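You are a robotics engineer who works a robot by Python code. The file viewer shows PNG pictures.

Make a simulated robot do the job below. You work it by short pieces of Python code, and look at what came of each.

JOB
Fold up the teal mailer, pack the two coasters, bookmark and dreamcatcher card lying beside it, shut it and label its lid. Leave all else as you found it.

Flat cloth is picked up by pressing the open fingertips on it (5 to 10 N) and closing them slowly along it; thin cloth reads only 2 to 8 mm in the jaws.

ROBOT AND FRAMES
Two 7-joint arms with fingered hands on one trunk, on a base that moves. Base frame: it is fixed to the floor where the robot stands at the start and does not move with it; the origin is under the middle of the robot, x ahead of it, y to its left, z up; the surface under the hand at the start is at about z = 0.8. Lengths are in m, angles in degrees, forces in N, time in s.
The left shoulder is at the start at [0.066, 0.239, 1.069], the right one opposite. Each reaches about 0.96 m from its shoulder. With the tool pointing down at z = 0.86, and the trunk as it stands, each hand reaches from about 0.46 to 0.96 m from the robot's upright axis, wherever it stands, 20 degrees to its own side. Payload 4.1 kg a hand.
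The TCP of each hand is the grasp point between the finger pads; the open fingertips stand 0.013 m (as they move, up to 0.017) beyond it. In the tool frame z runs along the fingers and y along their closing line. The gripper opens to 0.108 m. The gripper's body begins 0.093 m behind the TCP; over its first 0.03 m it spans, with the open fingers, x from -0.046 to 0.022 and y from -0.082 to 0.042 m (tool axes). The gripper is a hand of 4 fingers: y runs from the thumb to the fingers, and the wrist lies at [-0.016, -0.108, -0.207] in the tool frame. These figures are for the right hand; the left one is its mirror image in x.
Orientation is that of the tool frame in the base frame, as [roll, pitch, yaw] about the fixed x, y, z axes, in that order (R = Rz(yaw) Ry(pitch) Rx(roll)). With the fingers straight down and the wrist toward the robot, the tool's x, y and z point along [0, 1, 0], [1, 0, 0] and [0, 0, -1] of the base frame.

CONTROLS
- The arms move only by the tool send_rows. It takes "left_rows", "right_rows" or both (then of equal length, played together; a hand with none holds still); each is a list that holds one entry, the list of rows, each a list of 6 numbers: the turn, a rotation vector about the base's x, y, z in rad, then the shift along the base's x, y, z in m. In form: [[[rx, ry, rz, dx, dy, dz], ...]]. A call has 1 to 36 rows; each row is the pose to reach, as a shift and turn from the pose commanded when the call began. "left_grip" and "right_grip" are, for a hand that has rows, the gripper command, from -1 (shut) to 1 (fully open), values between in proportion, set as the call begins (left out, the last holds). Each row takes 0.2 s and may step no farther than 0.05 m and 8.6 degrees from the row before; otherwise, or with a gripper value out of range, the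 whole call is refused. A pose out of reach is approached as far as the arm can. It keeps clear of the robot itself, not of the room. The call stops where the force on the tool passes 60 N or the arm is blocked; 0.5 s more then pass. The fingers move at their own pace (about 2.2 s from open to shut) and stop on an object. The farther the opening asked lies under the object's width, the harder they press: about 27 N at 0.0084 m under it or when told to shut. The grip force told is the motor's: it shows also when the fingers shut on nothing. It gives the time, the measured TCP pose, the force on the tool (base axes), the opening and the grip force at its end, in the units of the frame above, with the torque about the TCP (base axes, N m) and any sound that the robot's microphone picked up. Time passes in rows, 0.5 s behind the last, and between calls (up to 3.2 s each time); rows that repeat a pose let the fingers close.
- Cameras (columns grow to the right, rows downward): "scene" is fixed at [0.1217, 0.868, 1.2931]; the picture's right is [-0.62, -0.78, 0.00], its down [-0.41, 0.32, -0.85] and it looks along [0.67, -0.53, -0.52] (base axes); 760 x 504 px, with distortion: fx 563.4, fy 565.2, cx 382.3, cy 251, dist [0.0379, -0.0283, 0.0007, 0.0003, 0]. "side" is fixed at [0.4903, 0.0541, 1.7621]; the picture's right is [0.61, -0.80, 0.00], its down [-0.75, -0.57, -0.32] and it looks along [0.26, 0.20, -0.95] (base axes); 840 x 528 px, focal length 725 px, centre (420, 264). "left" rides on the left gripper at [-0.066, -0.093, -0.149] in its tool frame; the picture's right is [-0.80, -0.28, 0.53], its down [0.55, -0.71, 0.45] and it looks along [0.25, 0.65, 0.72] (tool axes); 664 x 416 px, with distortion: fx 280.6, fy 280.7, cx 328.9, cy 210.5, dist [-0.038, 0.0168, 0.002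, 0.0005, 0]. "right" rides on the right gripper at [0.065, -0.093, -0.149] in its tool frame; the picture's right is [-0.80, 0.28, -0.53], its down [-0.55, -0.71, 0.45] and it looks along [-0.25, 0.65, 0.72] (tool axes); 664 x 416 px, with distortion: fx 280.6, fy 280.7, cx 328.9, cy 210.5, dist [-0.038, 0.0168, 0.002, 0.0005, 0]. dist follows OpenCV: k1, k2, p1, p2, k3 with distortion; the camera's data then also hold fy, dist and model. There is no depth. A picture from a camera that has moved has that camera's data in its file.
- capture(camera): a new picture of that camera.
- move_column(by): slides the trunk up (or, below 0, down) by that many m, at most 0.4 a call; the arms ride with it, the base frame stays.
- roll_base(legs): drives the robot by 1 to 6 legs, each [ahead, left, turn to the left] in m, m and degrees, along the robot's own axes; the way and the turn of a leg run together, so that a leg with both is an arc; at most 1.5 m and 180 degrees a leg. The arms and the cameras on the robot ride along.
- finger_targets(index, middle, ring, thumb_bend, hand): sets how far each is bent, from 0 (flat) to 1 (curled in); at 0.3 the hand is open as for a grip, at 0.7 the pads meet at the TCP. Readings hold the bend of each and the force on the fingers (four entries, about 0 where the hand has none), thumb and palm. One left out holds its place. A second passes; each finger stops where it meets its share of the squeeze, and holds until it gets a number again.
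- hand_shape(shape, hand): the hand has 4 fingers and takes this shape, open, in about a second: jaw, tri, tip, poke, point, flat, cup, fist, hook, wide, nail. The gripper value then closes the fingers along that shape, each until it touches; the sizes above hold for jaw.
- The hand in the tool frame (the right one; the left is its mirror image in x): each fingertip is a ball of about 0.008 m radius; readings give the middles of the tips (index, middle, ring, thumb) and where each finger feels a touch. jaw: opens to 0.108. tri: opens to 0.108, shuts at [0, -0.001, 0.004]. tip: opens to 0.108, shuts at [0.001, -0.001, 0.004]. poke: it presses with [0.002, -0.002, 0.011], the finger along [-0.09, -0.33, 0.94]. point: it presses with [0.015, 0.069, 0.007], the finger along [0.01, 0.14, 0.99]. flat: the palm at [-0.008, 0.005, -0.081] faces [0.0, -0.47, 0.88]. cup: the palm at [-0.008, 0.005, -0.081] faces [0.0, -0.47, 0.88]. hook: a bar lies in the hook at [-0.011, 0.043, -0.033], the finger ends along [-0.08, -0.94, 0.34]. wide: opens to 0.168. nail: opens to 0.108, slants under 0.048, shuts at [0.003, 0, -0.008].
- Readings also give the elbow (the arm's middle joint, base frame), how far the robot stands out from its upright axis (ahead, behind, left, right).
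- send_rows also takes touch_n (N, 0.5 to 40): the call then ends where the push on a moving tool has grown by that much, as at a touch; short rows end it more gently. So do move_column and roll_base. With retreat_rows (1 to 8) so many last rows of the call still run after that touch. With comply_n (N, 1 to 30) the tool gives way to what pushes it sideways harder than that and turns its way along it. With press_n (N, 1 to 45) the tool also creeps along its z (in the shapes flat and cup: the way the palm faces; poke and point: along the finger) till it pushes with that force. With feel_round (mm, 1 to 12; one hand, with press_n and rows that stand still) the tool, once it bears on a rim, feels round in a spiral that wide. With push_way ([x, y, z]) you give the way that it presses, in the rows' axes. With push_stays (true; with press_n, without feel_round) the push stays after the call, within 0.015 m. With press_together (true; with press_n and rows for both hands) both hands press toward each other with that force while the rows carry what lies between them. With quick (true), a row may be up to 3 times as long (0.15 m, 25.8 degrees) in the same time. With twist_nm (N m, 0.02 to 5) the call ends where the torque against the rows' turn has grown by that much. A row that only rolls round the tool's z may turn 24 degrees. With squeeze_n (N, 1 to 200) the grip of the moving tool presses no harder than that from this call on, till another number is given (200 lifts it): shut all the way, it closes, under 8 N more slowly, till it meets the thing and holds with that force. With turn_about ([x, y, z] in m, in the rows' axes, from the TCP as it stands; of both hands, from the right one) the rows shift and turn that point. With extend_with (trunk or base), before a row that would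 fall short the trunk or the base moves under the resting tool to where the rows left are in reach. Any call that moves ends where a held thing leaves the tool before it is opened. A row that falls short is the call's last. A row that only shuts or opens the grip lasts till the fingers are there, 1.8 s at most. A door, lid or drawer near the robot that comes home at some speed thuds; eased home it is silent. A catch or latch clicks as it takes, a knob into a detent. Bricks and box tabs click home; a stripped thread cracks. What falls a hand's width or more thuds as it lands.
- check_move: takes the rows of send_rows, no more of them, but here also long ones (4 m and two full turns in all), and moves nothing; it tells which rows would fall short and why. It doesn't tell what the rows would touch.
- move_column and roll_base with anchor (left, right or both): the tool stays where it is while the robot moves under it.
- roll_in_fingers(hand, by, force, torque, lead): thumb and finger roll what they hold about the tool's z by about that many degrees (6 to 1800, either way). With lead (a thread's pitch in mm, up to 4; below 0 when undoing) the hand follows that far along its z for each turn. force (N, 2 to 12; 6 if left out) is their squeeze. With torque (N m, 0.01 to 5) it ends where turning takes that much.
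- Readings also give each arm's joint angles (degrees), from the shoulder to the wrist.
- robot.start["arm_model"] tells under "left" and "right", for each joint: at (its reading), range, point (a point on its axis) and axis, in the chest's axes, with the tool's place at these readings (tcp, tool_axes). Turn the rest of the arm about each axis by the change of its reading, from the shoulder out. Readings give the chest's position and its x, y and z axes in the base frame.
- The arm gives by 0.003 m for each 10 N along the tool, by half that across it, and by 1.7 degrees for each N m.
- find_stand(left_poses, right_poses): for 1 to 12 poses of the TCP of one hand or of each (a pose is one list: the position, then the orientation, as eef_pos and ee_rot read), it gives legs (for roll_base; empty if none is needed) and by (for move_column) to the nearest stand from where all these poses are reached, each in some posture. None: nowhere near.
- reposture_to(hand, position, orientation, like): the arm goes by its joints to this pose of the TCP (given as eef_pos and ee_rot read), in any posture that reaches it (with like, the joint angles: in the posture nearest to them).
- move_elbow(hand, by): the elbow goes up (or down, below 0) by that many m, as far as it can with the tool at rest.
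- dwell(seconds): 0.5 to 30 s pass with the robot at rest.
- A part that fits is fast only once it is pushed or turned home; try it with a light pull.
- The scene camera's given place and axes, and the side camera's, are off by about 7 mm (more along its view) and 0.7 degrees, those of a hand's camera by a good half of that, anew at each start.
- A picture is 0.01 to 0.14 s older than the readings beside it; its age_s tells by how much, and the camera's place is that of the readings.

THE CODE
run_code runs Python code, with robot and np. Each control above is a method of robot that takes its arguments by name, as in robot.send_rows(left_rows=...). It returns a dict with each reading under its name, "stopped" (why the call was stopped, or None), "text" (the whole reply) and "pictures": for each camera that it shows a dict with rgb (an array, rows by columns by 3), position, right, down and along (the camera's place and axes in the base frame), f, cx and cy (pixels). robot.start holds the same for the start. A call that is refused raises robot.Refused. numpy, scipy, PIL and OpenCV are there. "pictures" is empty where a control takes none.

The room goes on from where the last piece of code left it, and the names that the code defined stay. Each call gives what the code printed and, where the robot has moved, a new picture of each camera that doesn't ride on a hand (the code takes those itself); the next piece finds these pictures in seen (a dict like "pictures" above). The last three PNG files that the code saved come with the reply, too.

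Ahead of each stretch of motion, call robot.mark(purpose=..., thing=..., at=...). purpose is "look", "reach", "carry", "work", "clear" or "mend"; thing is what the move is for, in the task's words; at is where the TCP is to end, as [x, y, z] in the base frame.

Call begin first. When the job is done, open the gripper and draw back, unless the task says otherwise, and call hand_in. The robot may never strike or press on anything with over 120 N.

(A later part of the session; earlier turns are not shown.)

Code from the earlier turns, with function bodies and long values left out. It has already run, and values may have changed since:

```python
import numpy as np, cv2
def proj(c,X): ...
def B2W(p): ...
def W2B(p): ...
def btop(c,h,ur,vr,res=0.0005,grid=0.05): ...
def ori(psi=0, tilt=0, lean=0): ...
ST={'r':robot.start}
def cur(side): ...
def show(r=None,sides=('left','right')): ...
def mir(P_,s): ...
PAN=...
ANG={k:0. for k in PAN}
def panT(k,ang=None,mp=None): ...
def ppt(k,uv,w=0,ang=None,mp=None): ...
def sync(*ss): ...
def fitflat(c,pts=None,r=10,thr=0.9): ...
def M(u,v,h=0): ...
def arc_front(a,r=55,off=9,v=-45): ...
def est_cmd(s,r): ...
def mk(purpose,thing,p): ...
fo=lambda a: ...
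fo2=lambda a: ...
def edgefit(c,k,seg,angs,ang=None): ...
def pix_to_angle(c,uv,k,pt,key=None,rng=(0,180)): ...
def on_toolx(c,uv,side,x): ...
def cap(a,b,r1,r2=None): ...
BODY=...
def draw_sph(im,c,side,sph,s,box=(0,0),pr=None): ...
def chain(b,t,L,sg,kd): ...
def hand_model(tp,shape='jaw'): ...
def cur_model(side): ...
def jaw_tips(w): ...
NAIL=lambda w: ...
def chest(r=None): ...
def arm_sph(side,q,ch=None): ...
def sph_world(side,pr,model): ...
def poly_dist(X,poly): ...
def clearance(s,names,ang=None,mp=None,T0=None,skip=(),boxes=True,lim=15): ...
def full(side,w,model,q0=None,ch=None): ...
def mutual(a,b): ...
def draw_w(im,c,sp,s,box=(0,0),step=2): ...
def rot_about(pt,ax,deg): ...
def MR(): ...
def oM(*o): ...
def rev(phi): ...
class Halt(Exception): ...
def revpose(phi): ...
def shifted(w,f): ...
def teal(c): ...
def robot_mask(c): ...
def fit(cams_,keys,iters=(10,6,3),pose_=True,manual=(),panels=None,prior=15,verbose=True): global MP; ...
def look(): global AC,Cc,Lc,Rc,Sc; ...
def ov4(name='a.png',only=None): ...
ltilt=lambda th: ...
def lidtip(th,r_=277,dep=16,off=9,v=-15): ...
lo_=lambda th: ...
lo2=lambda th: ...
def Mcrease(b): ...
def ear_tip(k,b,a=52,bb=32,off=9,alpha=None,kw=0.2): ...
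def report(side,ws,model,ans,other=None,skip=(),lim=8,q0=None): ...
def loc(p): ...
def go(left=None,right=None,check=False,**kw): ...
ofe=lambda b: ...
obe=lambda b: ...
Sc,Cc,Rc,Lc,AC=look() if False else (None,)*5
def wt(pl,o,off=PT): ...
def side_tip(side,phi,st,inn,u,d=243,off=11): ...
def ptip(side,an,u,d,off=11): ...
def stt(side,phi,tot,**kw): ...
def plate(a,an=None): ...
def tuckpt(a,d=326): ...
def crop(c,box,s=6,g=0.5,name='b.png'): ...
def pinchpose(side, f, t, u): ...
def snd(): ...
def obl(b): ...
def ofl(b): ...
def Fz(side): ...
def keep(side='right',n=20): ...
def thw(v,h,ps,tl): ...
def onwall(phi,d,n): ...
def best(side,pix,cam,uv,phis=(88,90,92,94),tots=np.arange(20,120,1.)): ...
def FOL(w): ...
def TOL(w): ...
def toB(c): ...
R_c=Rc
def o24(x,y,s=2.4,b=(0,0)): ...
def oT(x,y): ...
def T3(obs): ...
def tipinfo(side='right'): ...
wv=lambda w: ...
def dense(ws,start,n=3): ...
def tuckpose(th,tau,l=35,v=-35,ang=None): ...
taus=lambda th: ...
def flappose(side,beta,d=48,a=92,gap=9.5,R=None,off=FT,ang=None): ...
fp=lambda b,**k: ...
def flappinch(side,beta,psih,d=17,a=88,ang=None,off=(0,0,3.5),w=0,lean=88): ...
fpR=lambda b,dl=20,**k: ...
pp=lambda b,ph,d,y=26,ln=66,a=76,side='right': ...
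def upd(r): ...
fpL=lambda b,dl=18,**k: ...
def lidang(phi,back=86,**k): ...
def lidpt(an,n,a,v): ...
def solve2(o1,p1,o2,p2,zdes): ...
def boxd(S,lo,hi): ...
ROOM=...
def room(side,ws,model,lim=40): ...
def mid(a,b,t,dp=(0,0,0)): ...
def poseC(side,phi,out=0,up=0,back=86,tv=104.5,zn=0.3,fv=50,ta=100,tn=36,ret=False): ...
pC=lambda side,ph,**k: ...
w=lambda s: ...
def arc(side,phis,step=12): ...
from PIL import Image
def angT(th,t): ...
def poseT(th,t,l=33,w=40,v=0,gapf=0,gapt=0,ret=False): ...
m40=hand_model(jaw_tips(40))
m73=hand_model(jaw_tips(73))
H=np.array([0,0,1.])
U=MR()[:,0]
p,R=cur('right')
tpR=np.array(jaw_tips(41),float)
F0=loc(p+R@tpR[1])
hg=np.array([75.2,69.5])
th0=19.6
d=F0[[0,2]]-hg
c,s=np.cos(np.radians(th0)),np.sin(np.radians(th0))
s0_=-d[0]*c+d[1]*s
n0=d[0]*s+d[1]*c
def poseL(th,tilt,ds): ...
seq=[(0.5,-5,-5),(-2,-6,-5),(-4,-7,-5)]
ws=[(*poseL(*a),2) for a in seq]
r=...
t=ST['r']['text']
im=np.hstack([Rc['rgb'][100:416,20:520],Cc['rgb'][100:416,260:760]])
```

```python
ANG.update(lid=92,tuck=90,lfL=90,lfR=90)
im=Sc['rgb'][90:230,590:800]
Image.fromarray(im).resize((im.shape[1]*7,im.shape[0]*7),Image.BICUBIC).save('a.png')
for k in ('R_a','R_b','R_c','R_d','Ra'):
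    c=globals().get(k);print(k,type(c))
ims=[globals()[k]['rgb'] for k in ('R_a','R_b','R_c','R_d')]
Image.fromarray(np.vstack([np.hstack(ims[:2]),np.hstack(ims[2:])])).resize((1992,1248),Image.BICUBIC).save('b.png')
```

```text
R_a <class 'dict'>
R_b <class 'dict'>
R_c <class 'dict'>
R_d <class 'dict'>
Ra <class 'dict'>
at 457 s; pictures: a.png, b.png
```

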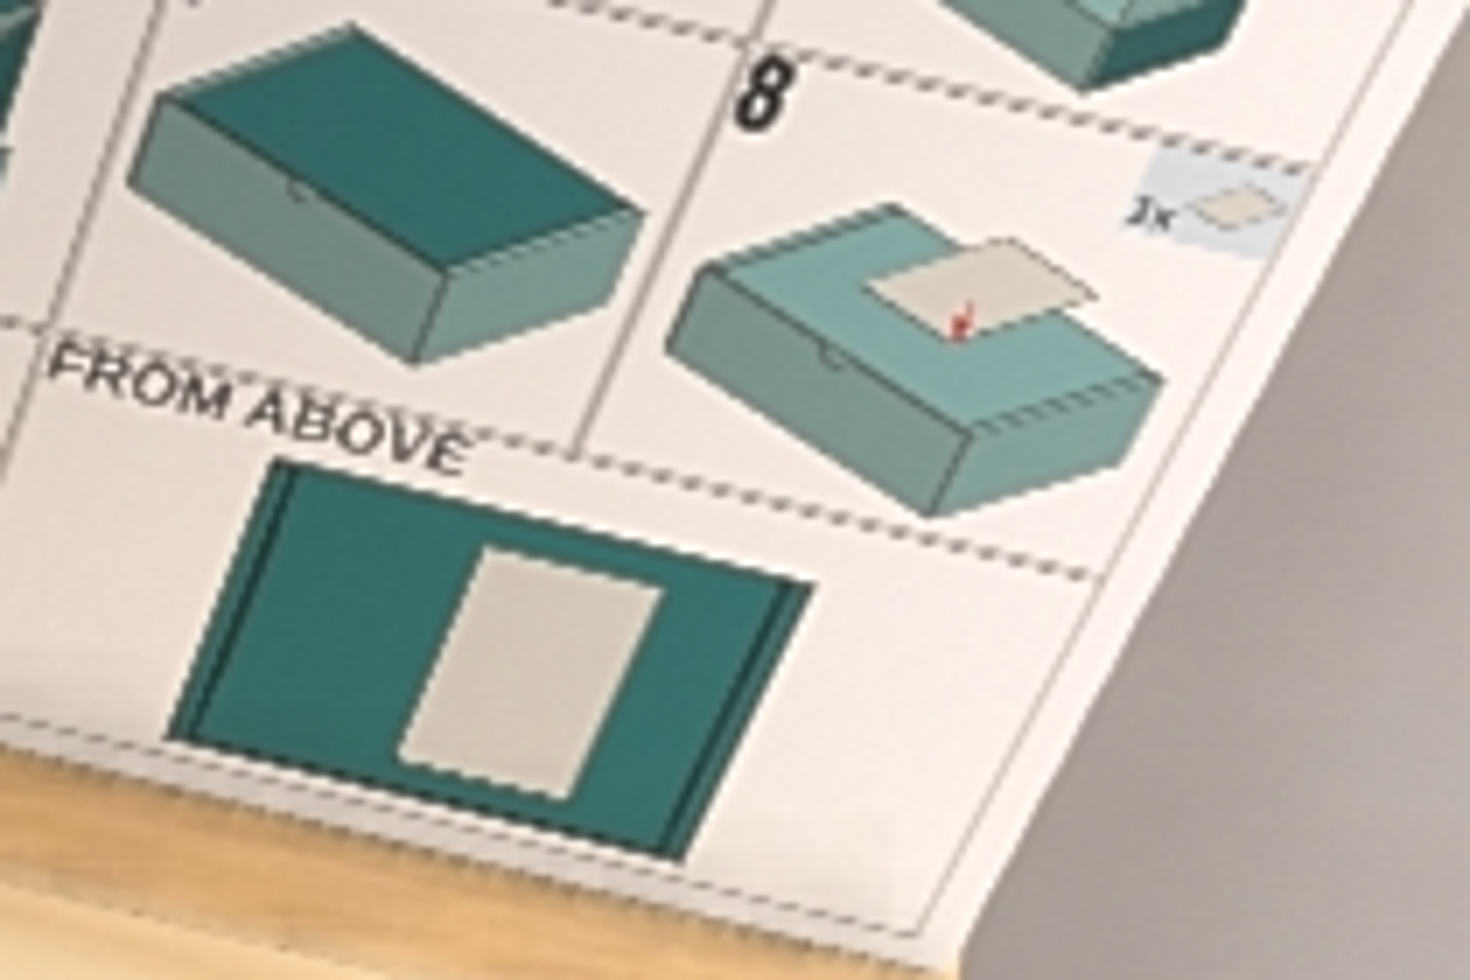

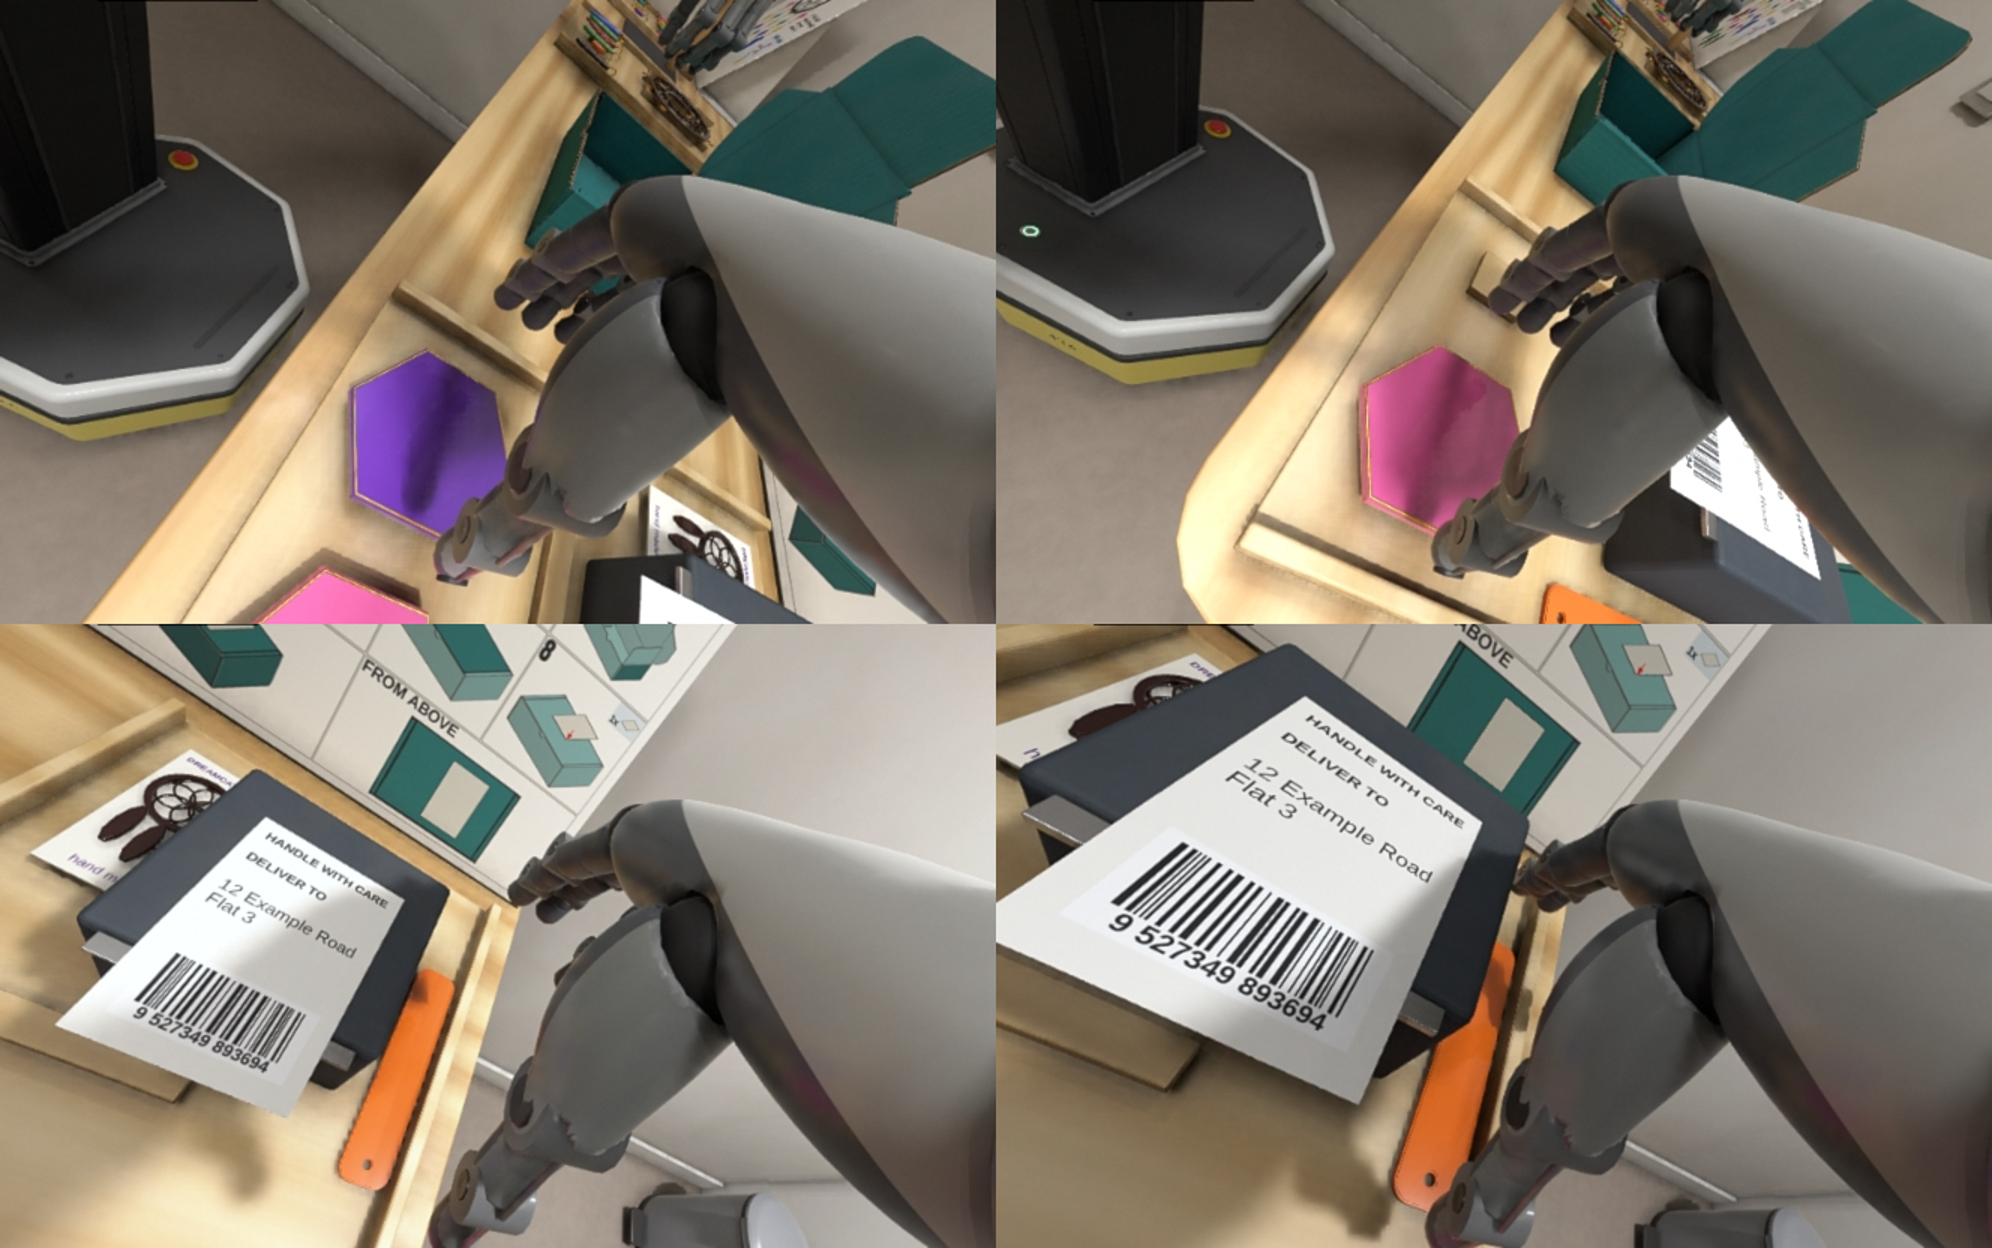

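```python
import cv2
box=np.float32([[273,458],[815,585],[681,862],[166,738]]) # back-left, back-right, front-right, front-left
lab=np.float32([[484,546],[662,589],[567,801],[395,759]])
allp=np.vstack([ppt(k,np.array(PAN[k][2],float),0,ANG) for k in ('sideL','sideR','front','back')]);q=np.array([loc(x) for x in allp]);print(q.min(0),q.max(0))
Hh=cv2.getPerspectiveTransform(box,np.float32([[75,114],[75,-114],[-75,-114],[-75,114]]))
L_=cv2.perspectiveTransform(lab[None],Hh)[0];print(L_.round(1),L_.mean(0))
c=R_c
pts=np.array([[411,717],[520,797],[475,862],[369,790],[452,762],[489,790],[455,838],[421,815]],float);pts=(pts-[0,624]+.5)/1.5-.5
K=np.array([[c['f'],0,c['cx']],[0,c.get('fy',c['f']),c['cy']],[0,0,1]]);un=cv2.undistortPoints(pts[None],K,np.array(c['dist'],float))[:,0].astype(np.float32).reshape(-1,2)
Hh=cv2.getPerspectiveTransform(un[:4],np.float32([[75,114],[75,-114],[-75,-114],[-75,114]]))
L_=cv2.perspectiveTransform(un[None,4:],Hh)[0];print(L_.round(1),L_.mean(0))
print(ROOM)
a=btop(Sc,0.0815,(-0.05,0.17),(-0.54,-0.36),0.00025,0.02) if True else None
Image.fromarray(a).save('a.png')
```

```text
[ -77.6 -111.     0. ] [ 75.2 111.   71. ]
[[ 56.9  18.4]
 [ 56.4 -57.1]
 [-58.  -57.9]
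 [-57.6  17.8]] [ -0.6 -19.7]
[[ 53.7  18. ]
 [ 52.  -61.6]
 [-58.2 -58.5]
 [-58.7  14.9]] [ -2.8 -21.8]
{'disp': ((28, -512, 0), (142, -392, 82)), 'label': ((-9, -492, 79), (30, -415, 83)), 'rtray': ((-157, -568, 0), (205, -299, 21)), 'ltray': ((-160, 296, 0), (300, 800, 45)), 'table': ((-183, -590, -50), (500, 900, -1)), 'card': ((236, -585, 0), (400, -165, 330))}
at 457 s; pictures: a.png
```

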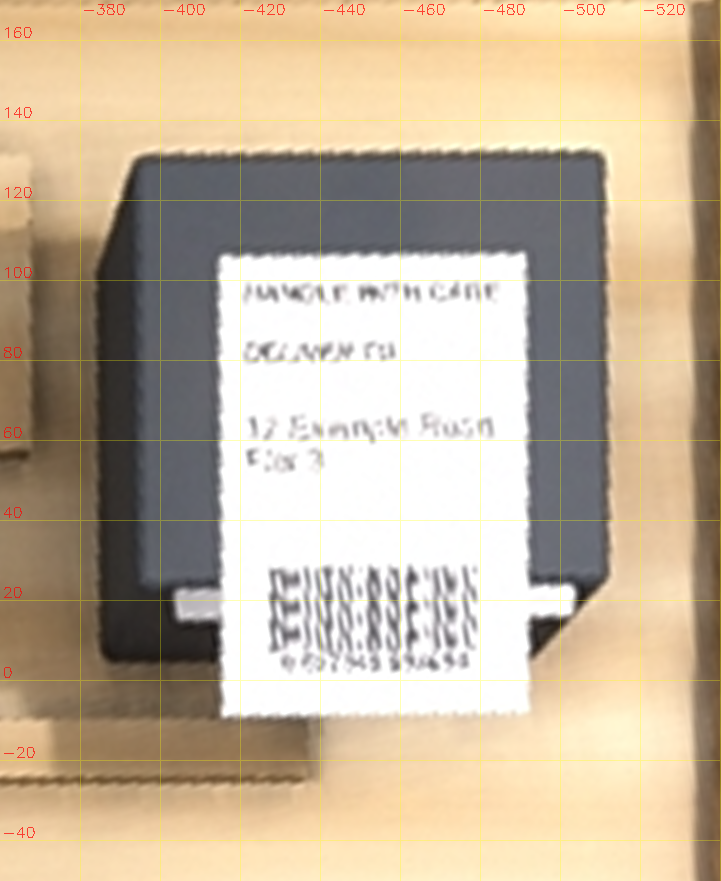

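```python
m0=hand_model(jaw_tips(0));m24=hand_model(jaw_tips(24))
s0=cur('right');up=(s0[0]+[0,0,45],oM(0,8,0))
def trial(G,pre,n=8):
    ws=dense([up],s0,2)+dense([pre],up,n)+dense([G],pre,2)
    room('right',ws[-4:] if False else ws,m24,lim=45)
    go(right=[up,mid(up,pre,.5),pre,G],check=True)
for tl in (55,65):
    print('A',tl);R_=ori(0,tl,0);G=(np.array([2,-448,81.5]),R_);pre=(G[0]+[-45,0,15],R_)
    trial(G,pre,4)
print(BODY)
```

```text
A 55
0 [-66 -58 106] {} [  22    0  -55  115  -18 -110   59] [np.float64(0.0)]
1 [-66 -58 128] {} [  23    1  -59  118  -24 -110   61] [np.float64(0.0)]
2 [ -60 -156  120] {} [ 16  19 -60 128 -30 -96  63] [np.float64(0.0)]
3 [ -54 -253  112] {} [  7  37 -57 130 -39 -75  73] [np.float64(0.0)]
4 [ -49 -351  104] {} [ -4  51 -46 122 -56 -52  96] [np.float64(0.0)]
5 [ -43 -448   96] {'label/indextip': 26} [-12  58 -33 108 -87 -41 135] [np.float64(0.0)]
6 [ -20 -448   89] {'disp/middletip': 32, 'label/indextip': 12, 'rtray/thumbtip': 41} [ -9  56 -34 104 -87 -40 135] [np.float64(0.0)]
7 [   2 -448   82] {'disp/indextip': 10, 'label/thumbtip': 4, 'rtray/thumbtip': 34, 'table/arm': 37} [ -5  55 -35 101 -87 -39 136] [np.float64(0.0)]
14 rows: every row is in reach
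A 65
0 [-66 -58 106] {} [  22    0  -55  115  -18 -110   59] [np.float64(0.0)]
1 [-66 -58 128] {} [  23    1  -59  118  -24 -110   61] [np.float64(0.0)]
2 [ -60 -156  120] {} [ 16  20 -62 127 -33 -94  65] [np.float64(0.0)]
3 [ -54 -253  112] {} [  6  38 -59 127 -46 -72  79] [np.float64(0.0)]
4 [ -49 -351  104] {} [ -3  52 -49 117 -70 -54 109] [np.float64(0.0)]
5 [ -43 -448   96] {'label/indextip': 29} [ -6  60 -43 101 -96 -56 146] [np.float64(0.0)]
6 [ -20 -448   89] {'disp/indextip': 35, 'label/thumbtip': 12, 'rtray/thumbtip': 40, 'table/arm': 35} [ -3  58 -44  98 -96 -55 147] [np.float64(0.0)]
7 [   2 -448   82] {'disp/indextip': 13, 'label/thumbtip': 6, 'rtray/wrist': 22, 'table/arm': 13} [  0  57 -44  94 -97 -53 148] [np.float64(0.0)]
14 rows: every row is in reach
[(np.float64(-16.0), np.float64(-108.0), np.float64(-207.0), np.float64(50.0)), (np.float64(-16.0), np.float64(-103.2), np.float64(-200.6), np.float64(49.2)), (np.float64(-16.0), np.float64(-98.4), np.float64(-194.2), np.float64(48.4)), (np.float64(-16.0), np.float64(-93.6), np.float64(-187.8), np.float64(47.6)), (np.float64(-16.0), np.float64(-88.8), np.float64(-181.4), np.float64(46.8)), (np.float64(-16.0), np.float64(-84.0), np.float64(-175.0), np.float64(46.0)), (np.float64(-14.0), np.float64(-66.0), np.float64(-152.0), np.float64(35.0)), (np.float64(-13.5), np.float64(-60.5), np.float64(-144.5), np.float64(32.5)), (np.float64(-13.0), np.float64(-55.0), np.float64(-137.0), np.float64(30.0)), (np.float64(-5.0), np.float64(-45.0), np.float64(-125.0), np.float64(26.0)), (np.float64(-3.7), np.float64(-39.0), np.float64(-120.7), np.float64(24.9)), (np.float64(-2.4), np.float64(-33.0), np.float64(-116.4), np.float64(23.8)), (np.float64(-1.0999999999999996), np.float64(-26.999999999999996), np.float64(-112.1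), np.float64(22.7)), (np.float64(0.20000000000000018), np.float64(-21.0), np.float64(-107.8), np.float64(21.6)), (np.float64(1.5), np.float64(-15.0), np.float64(-103.5), np.float64(20.5)), (np.float64(2.8000000000000007), np.float64(-8.999999999999993), np.float64(-99.19999999999999), np.float64(19.4)), (np.float64(4.100000000000001), np.float64(-2.999999999999993), np.float64(-94.9), np.float64(18.299999999999997)), (np.float64(5.4), np.float64(3.0), np.float64(-90.6), np.float64(17.2)), (np.float64(6.700000000000001), np.float64(9.0), np.float64(-86.3), np.float64(16.1)), (np.float64(8.0), np.float64(15.0), np.float64(-82.0), np.float64(15.0)), (np.float64(-22.0), np.float64(-45.0), np.float64(-125.0), np.float64(26.0)), (np.float64(-23.2), np.float64(-39.3), np.float64(-120.7), np.float64(24.9)), (np.float64(-24.4), np.float64(-33.6), np.float64(-116.4), np.float64(23.8)), (np.float64(-25.6), np.float64(-27.9), np.float64(-112.1), np.float64(22.7)), (np.float64(-26.8), np.float64(-22.2), np.float64(-107.8), np.float64(21.6)), (np.float64(-28.0), np.float64(-16.5), np.float64(-103.5), np.float64(20.5)), (np.float64(-29.200000000000003), np.float64(-10.799999999999997), np.float64(-99.19999999999999), np.float64(19.4)), (np.float64(-30.4), np.float64(-5.099999999999994), np.float64(-94.9), np.float64(18.299999999999997)), (np.float64(-31.6), np.float64(0.6000000000000014), np.float64(-90.6), np.float64(17.2)), (np.float64(-32.8), np.float64(6.300000000000004), np.float64(-86.3), np.float64(16.1)), (np.float64(-34.0), np.float64(12.0), np.float64(-82.0), np.float64(15.0)), (np.float64(-13.0), np.float64(-45.0), np.float64(-125.0), np.float64(27.0)), (np.float64(-13.0), np.float64(-38.8), np.float64(-120.9), np.float64(25.8)), (np.float64(-13.0), np.float64(-32.6), np.float64(-116.8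), np.float64(24.6)), (np.float64(-13.0), np.float64(-26.4), np.float64(-112.7), np.float64(23.4)), (np.float64(-13.0), np.float64(-20.2), np.float64(-108.6), np.float64(22.2)), (np.float64(-13.0), np.float64(-14.0), np.float64(-104.5), np.float64(21.0)), (np.float64(-13.0), np.float64(-7.799999999999997), np.float64(-100.39999999999999), np.float64(19.799999999999997)), (np.float64(-13.0), np.float64(-1.5999999999999943), np.float64(-96.3), np.float64(18.6)), (np.float64(-13.0), np.float64(4.600000000000001), np.float64(-92.19999999999999), np.float64(17.4)), (np.float64(-13.0), np.float64(10.800000000000004), np.float64(-88.1), np.float64(16.2)), (np.float64(-13.0), np.float64(17.0), np.float64(-84.0), np.float64(15.0)), (68, -100, -158, 21), (np.float64(68.0), np.float64(-100.0), np.float64(-158.0), np.float64(7.0)), (np.float64(61.375), np.float64(-96.25), np.float64(-157.625), np.float64(7.0)), (np.float64(54.75), np.float64(-92.5), np.float64(-157.25), np.float64(7.0)), (np.float64(48.125), np.float64(-88.75), np.float64(-156.875), np.float64(7.0)), (np.float64(41.5), np.float64(-85.0), np.float64(-156.5), np.float64(7.0)), (np.float64(34.875), np.float64(-81.25), np.float64(-156.125), np.float64(7.0)), (np.float64(28.25), np.float64(-77.5), np.float64(-155.75), np.float64(7.0)), (np.float64(21.625), np.float64(-73.75), np.float64(-155.375), np.float64(7.0)), (np.float64(15.0), np.float64(-70.0), np.float64(-155.0), np.float64(7.0))]
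at 457 s; pictures: scene, side
```

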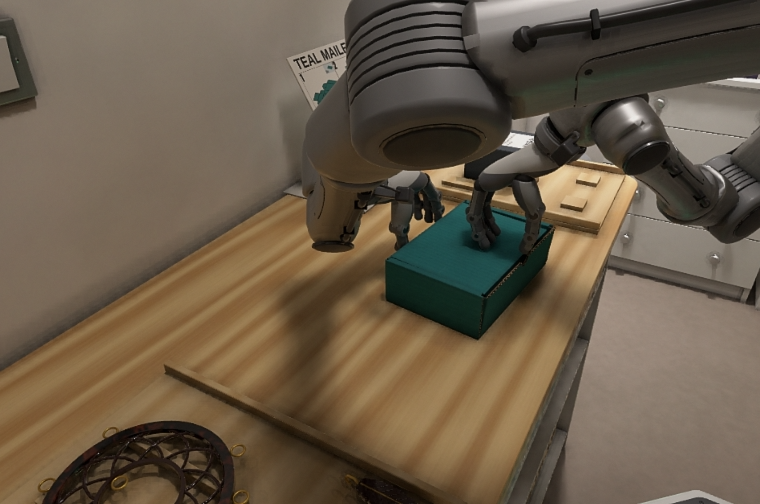

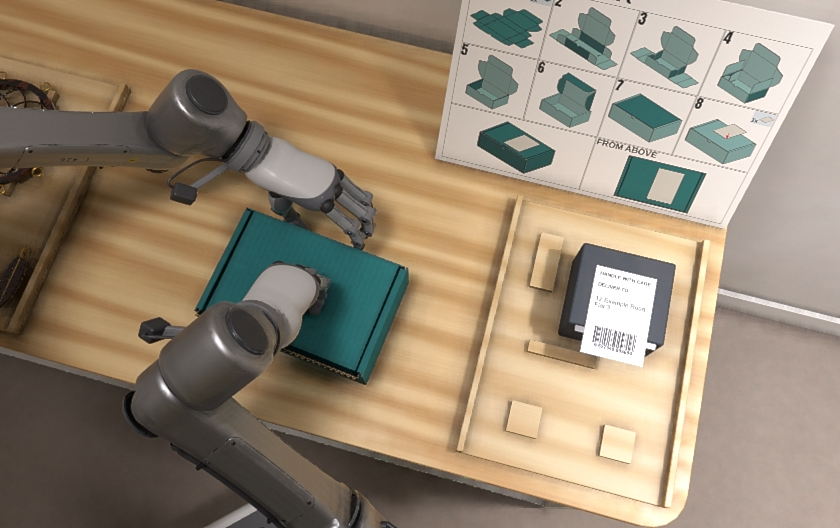

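```python
RG=ori(0.8,60,0);G=(np.array([3.5,-452,83.5]),RG);pre=(G[0]+[-48,0,8],RG)
up=(s0[0]+[0,-8,40],oM(0,4,0))
m1=mid(up,pre,.45,(-10,0,18))
report('right',dense([up,m1,pre],s0,3),m40,ANG,other=full('left',cur('left'),m73),lim=20)
mk('reach','label',pre[0])
r=go(right=[(*up,20),m1,pre])
look()
q=ST['r']['right_joint angles'];room('right',[pre,G],m24,lim=60)
ov4()
Image.fromarray(Rc['rgb']).resize((1660,1040),Image.BICUBIC).save('b.png')
```

```text
0 [-66 -61  97] {'thumbtip/front': 18, 'indextip/lid': 13, 'middletip/lid': 13, 'ringtip/lid': 17, 'thumbtip/lid': 19, 'thumbtip/tuck': 20} ('middle', 'index', 62) [ 114 -111   58] 
1 [-66 -64 110] {} ('middle', 'index', 65) [ 116 -111   59] 
2 [-66 -66 123] {} ('middle', 'index', 70) [ 118 -111   59] 
3 [ -66 -124  125] {} ('index', 'index', 88) [ 126 -104   59] 
4 [ -66 -182  126] {} ('indextip', 'index', 112) [131 -93  62] 
5 [ -66 -240  127] {} ('indextip', 'index', 152) [133 -80  68] 
6 [ -59 -311  115] {} ('indextip', 'index', 205) [128 -60  84] 
7 [ -52 -381  103] {} ('indextip', 'middle', 264) [117 -43 110] 
8 [ -44 -452   92] {} ('indextip', 'middle', 326) [103 -44 145] 
t 460.1 stopped: None
  right tcp [ -46.9 -451.3   91.1] ori [ 1.4 60.1 -0.4] F [ 0.7 -0.6  0.4] w 0.0398 gf 0.2 wide ff [0.0, 0.0, 0.1, 0.0, 0.1, 0.1]
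     tips [[-28, -443, 112], [-29, -460, 114], [-32, -477, 115], [-57, -454, 65]] touch None q [-11, 58, -35, 104, -97, -46, 145]
0 [ -44 -452   92] {'disp/middletip': 56, 'label/middletip': 24, 'rtray/thumbtip': 43} [-11  58 -35 103 -96 -46 144] [np.float64(0.0)]
1 [   4 -452   84] {'disp/middletip': 12, 'label/thumbtip': 3, 'rtray/arm': 34, 'table/arm': 27} [ -4  55 -36  97 -96 -43 145] [np.float64(0.0)]
at 460 s; pictures: scene, side, a.png, b.png
```

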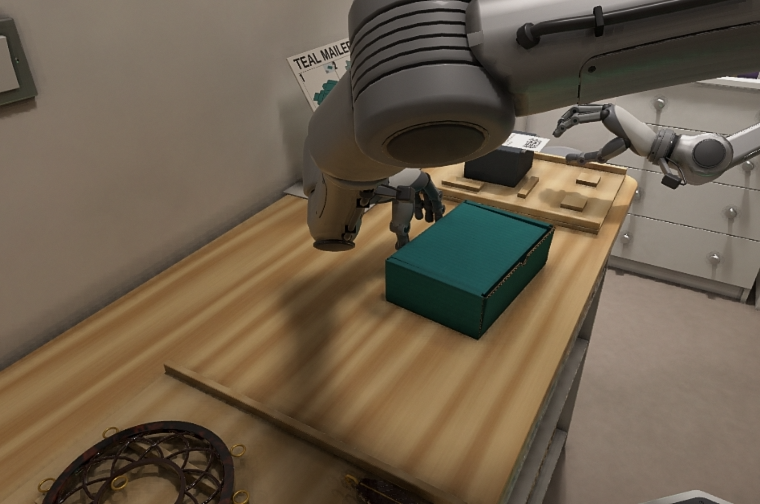

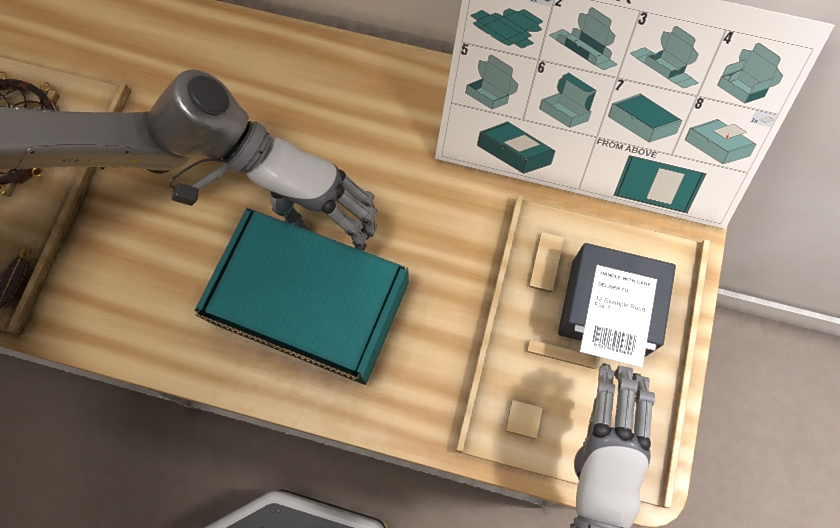

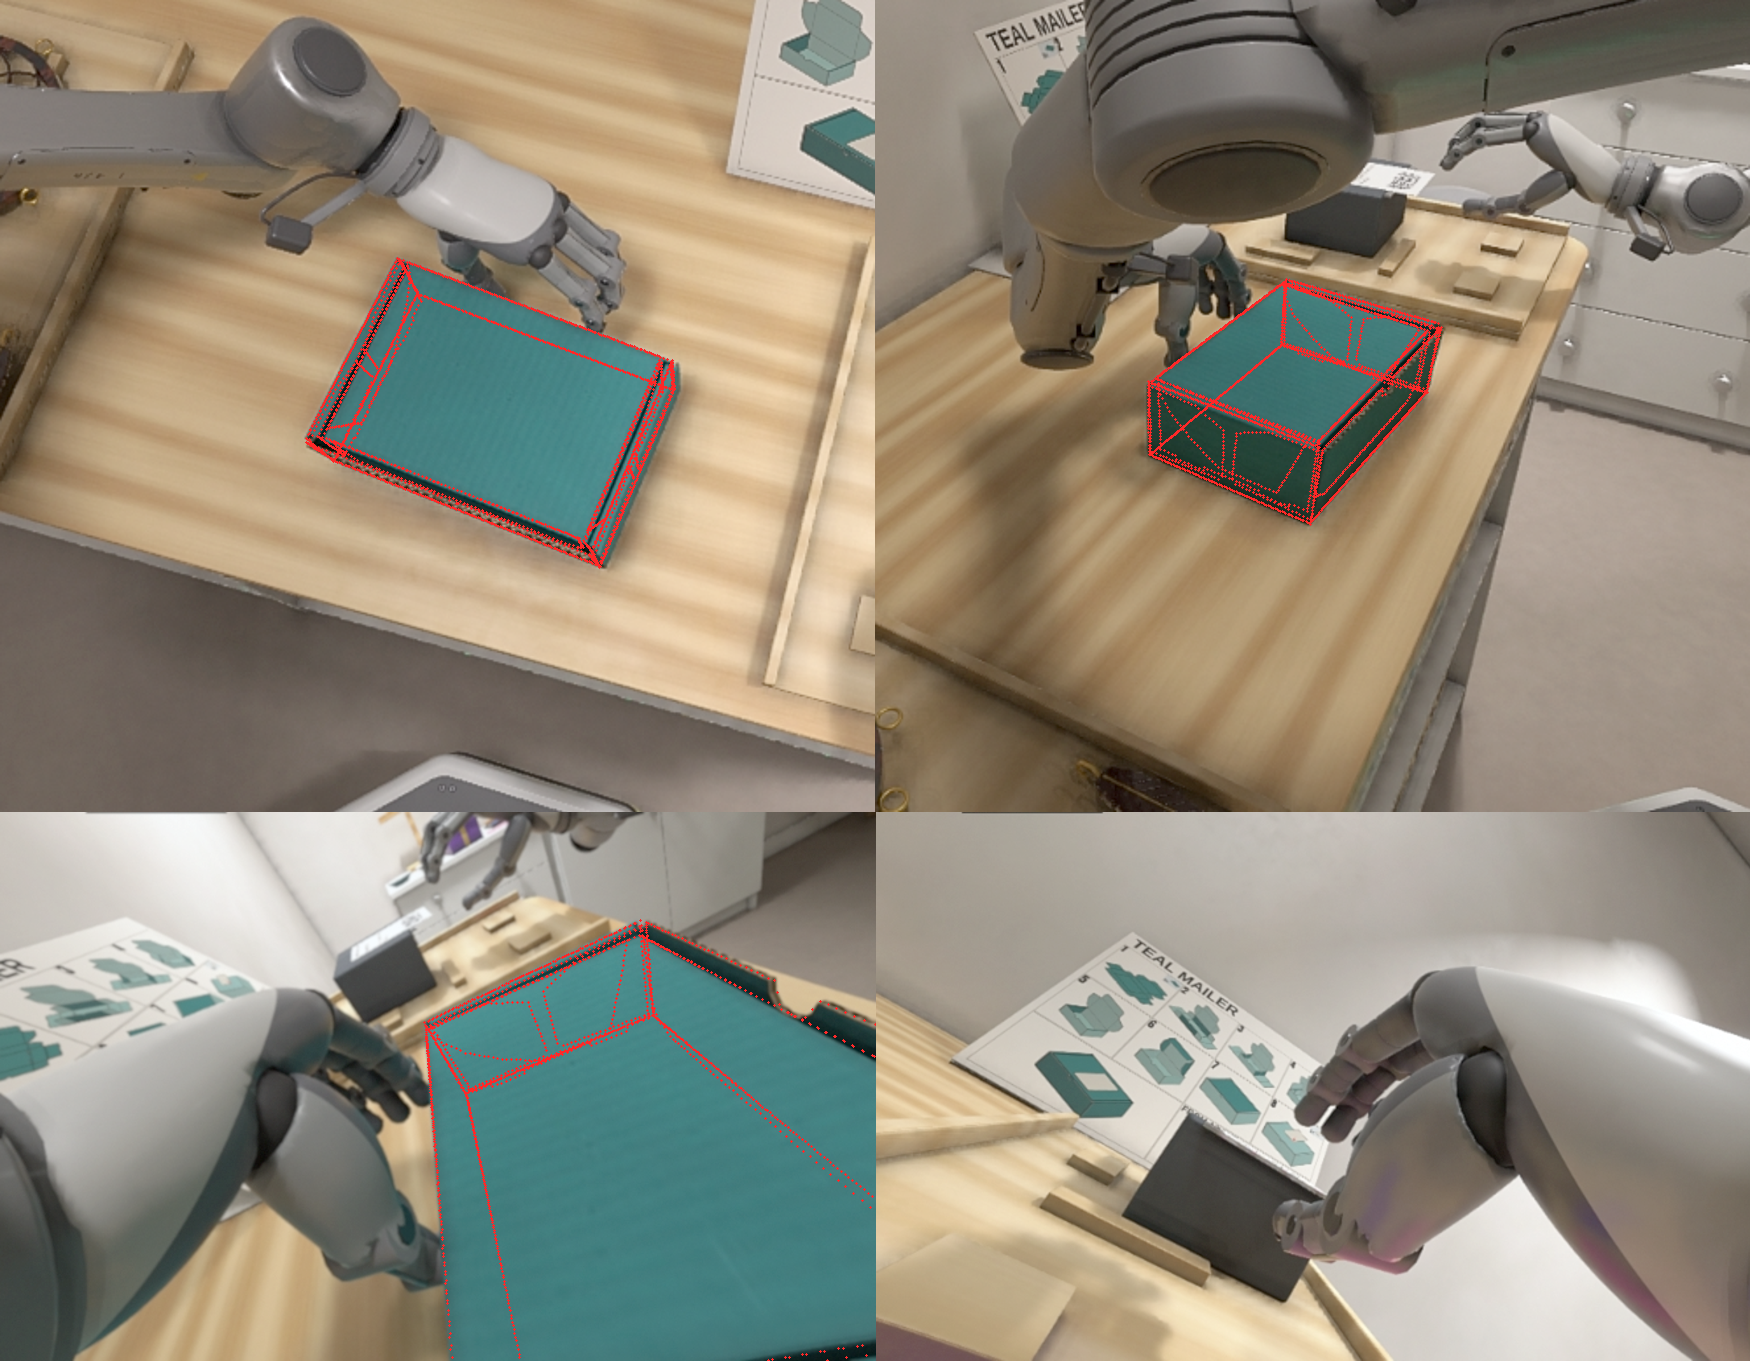

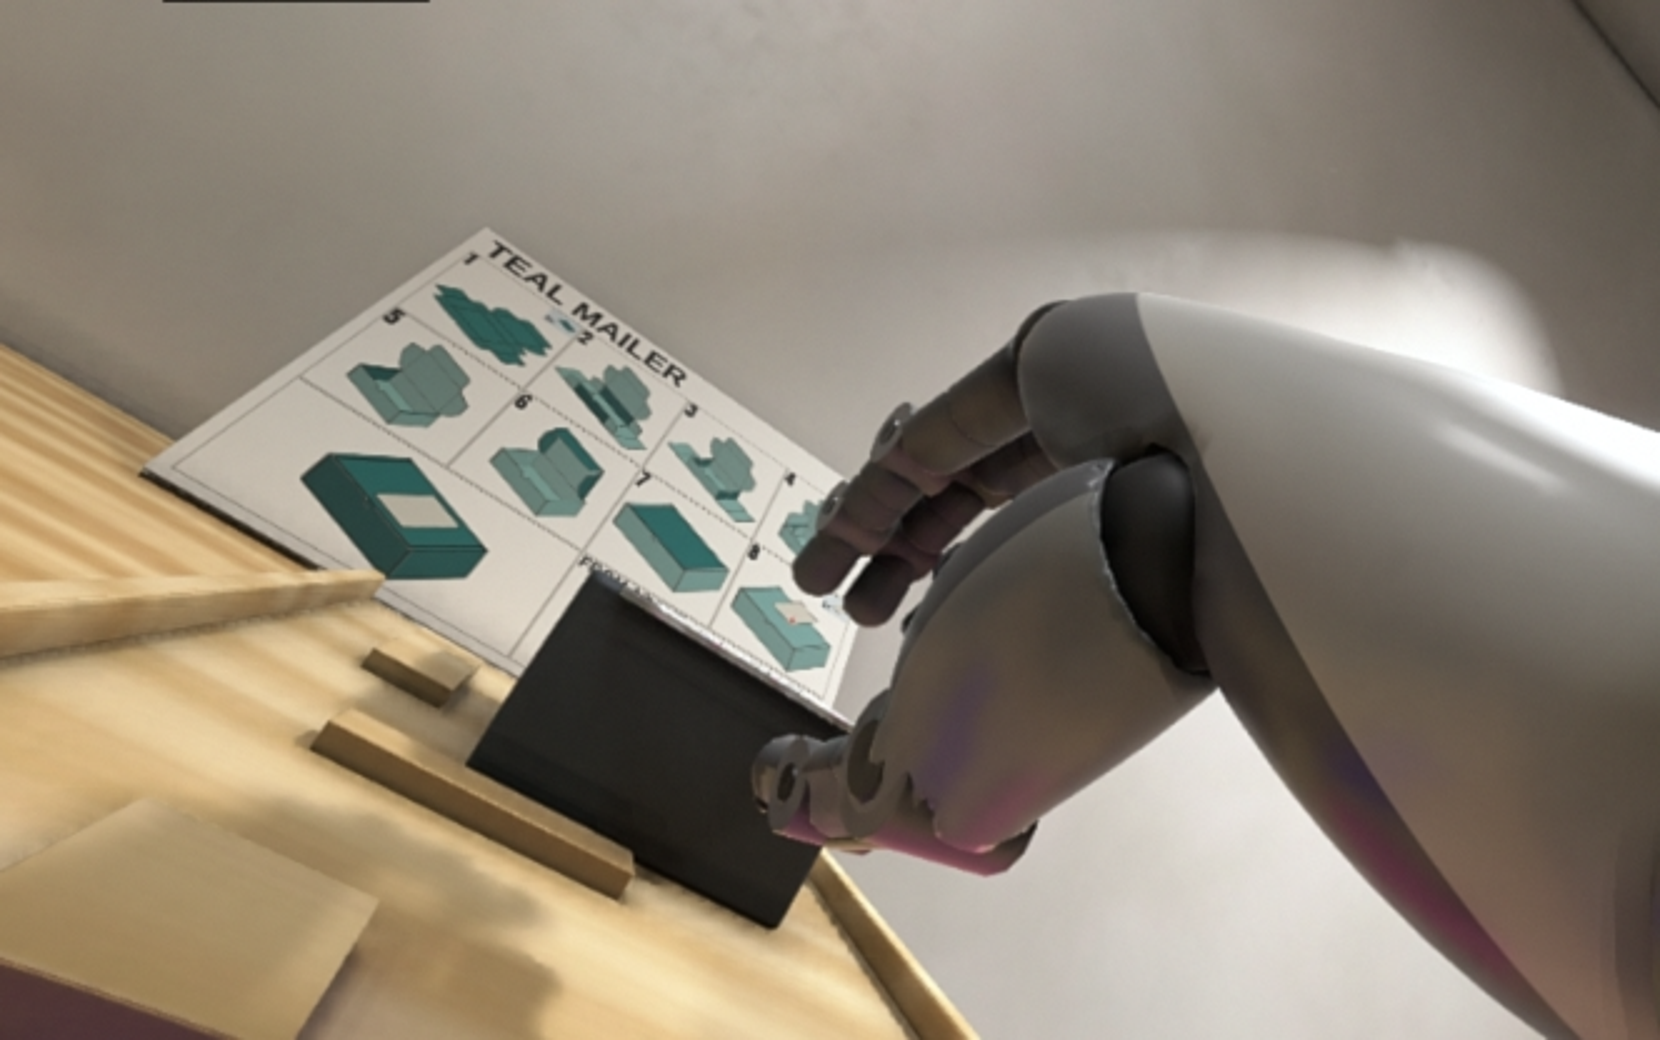

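```python
print('cam',(W2B(Rc['position'])*1000).round(1))
def ovl(c,pts,box,s,name=None,close=True):
    im=np.array(Image.fromarray(c['rgb'][box[1]:box[3],box[0]:box[2]]).resize(((box[2]-box[0])*s,(box[3]-box[1])*s),Image.BICUBIC))
    for Q,col in pts:
        uv=(proj(c,B2W(np.array(Q,float)/1000))-box[:2]+.5)*s-.5
        for a in uv:cv2.circle(im,tuple(int(round(x)) for x in a),3,col,-1)
    if name:Image.fromarray(im).save(name)
    return im
LC=np.array([[-9,-416,81.5],[-8,-491.5,81.5],[107,-491,81.5],[105.5,-414,81.5]])
e=lambda h:[(-9+t,-416-75.5*t,h) for t in np.linspace(0,1,6)]
ovl(Rc,[(e(81.5),(255,0,0)),(e(86.5),(0,255,0)),(LC[2:],(0,0,255))],[225,210,355,310],12,'a.png')
ovl(Cc,[(LC,(255,0,0))],[480,110,600,190],12,'b.png');None
```

```text
cam [-216.6 -393.7   82.9]
at 460 s; pictures: a.png, b.png
```

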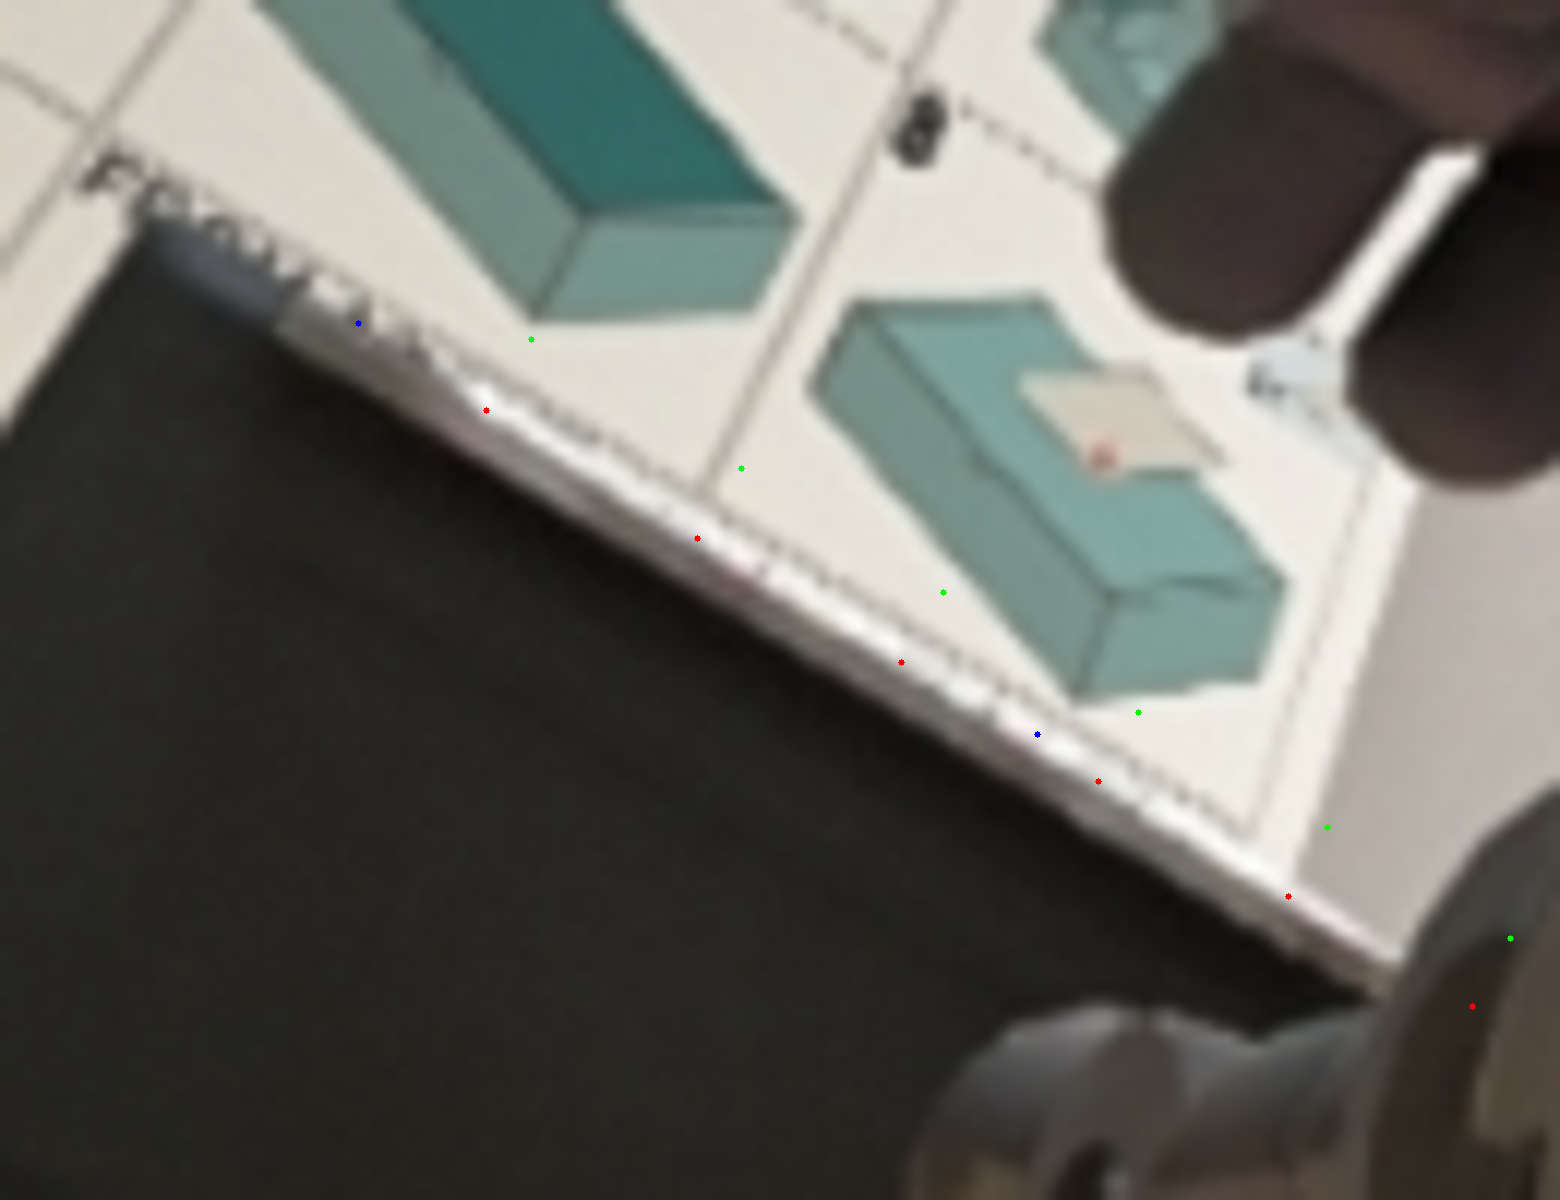

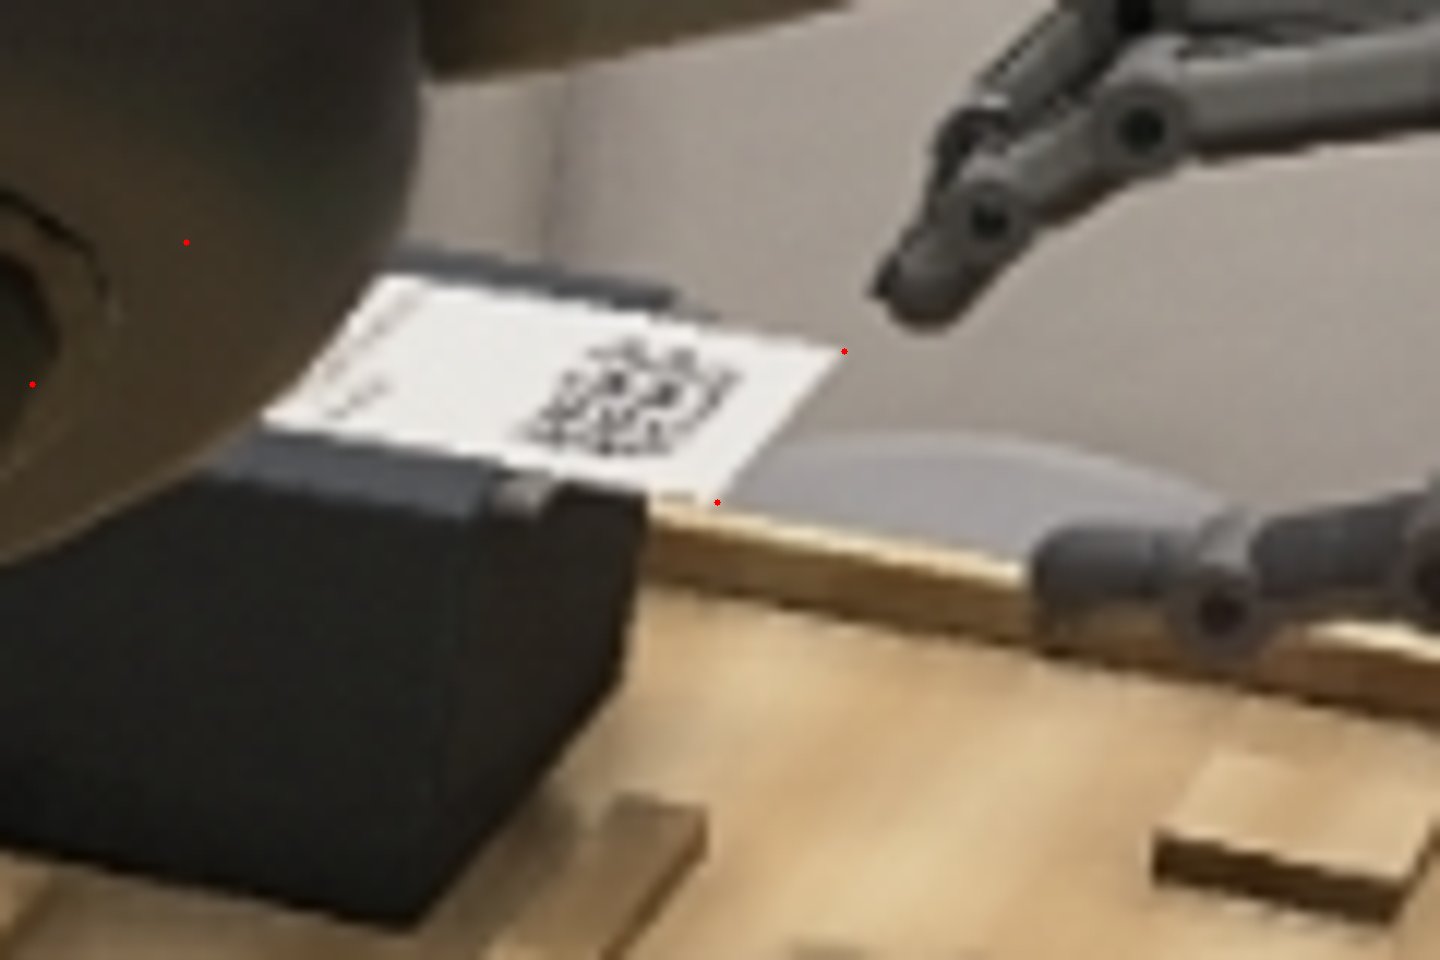

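```python
G=(np.array([5,-452,83.5]),RG)
mk('reach','label',G[0])
r=go(right=[(G[0]+[-18,0,0],RG,16),(*G,9)],rg=wv(18))
look()
ovl(Rc,[(e(81.5),(255,0,0))],[200,170,400,330],8,'a.png')
ovl(Cc,[(LC,(255,0,0))],[480,110,600,190],12,'b.png');None
```

```text
t 462.3 stopped: None
  right tcp [   6.9 -452.2   82.5] ori [ 0.8 60.  -0.4] F [-0.6  0.  -0.9] w 0.0168 gf 0.0 wide ff [0.0, 0.1, 0.0, 0.1, 0.0, 0.0]
     tips [[19, -444, 94], [19, -461, 95], [15, -480, 97], [1, -452, 66]] touch None q [-4, 55, -36, 97, -96, -43, 145]
at 462 s; pictures: scene, side, a.png, b.png
```

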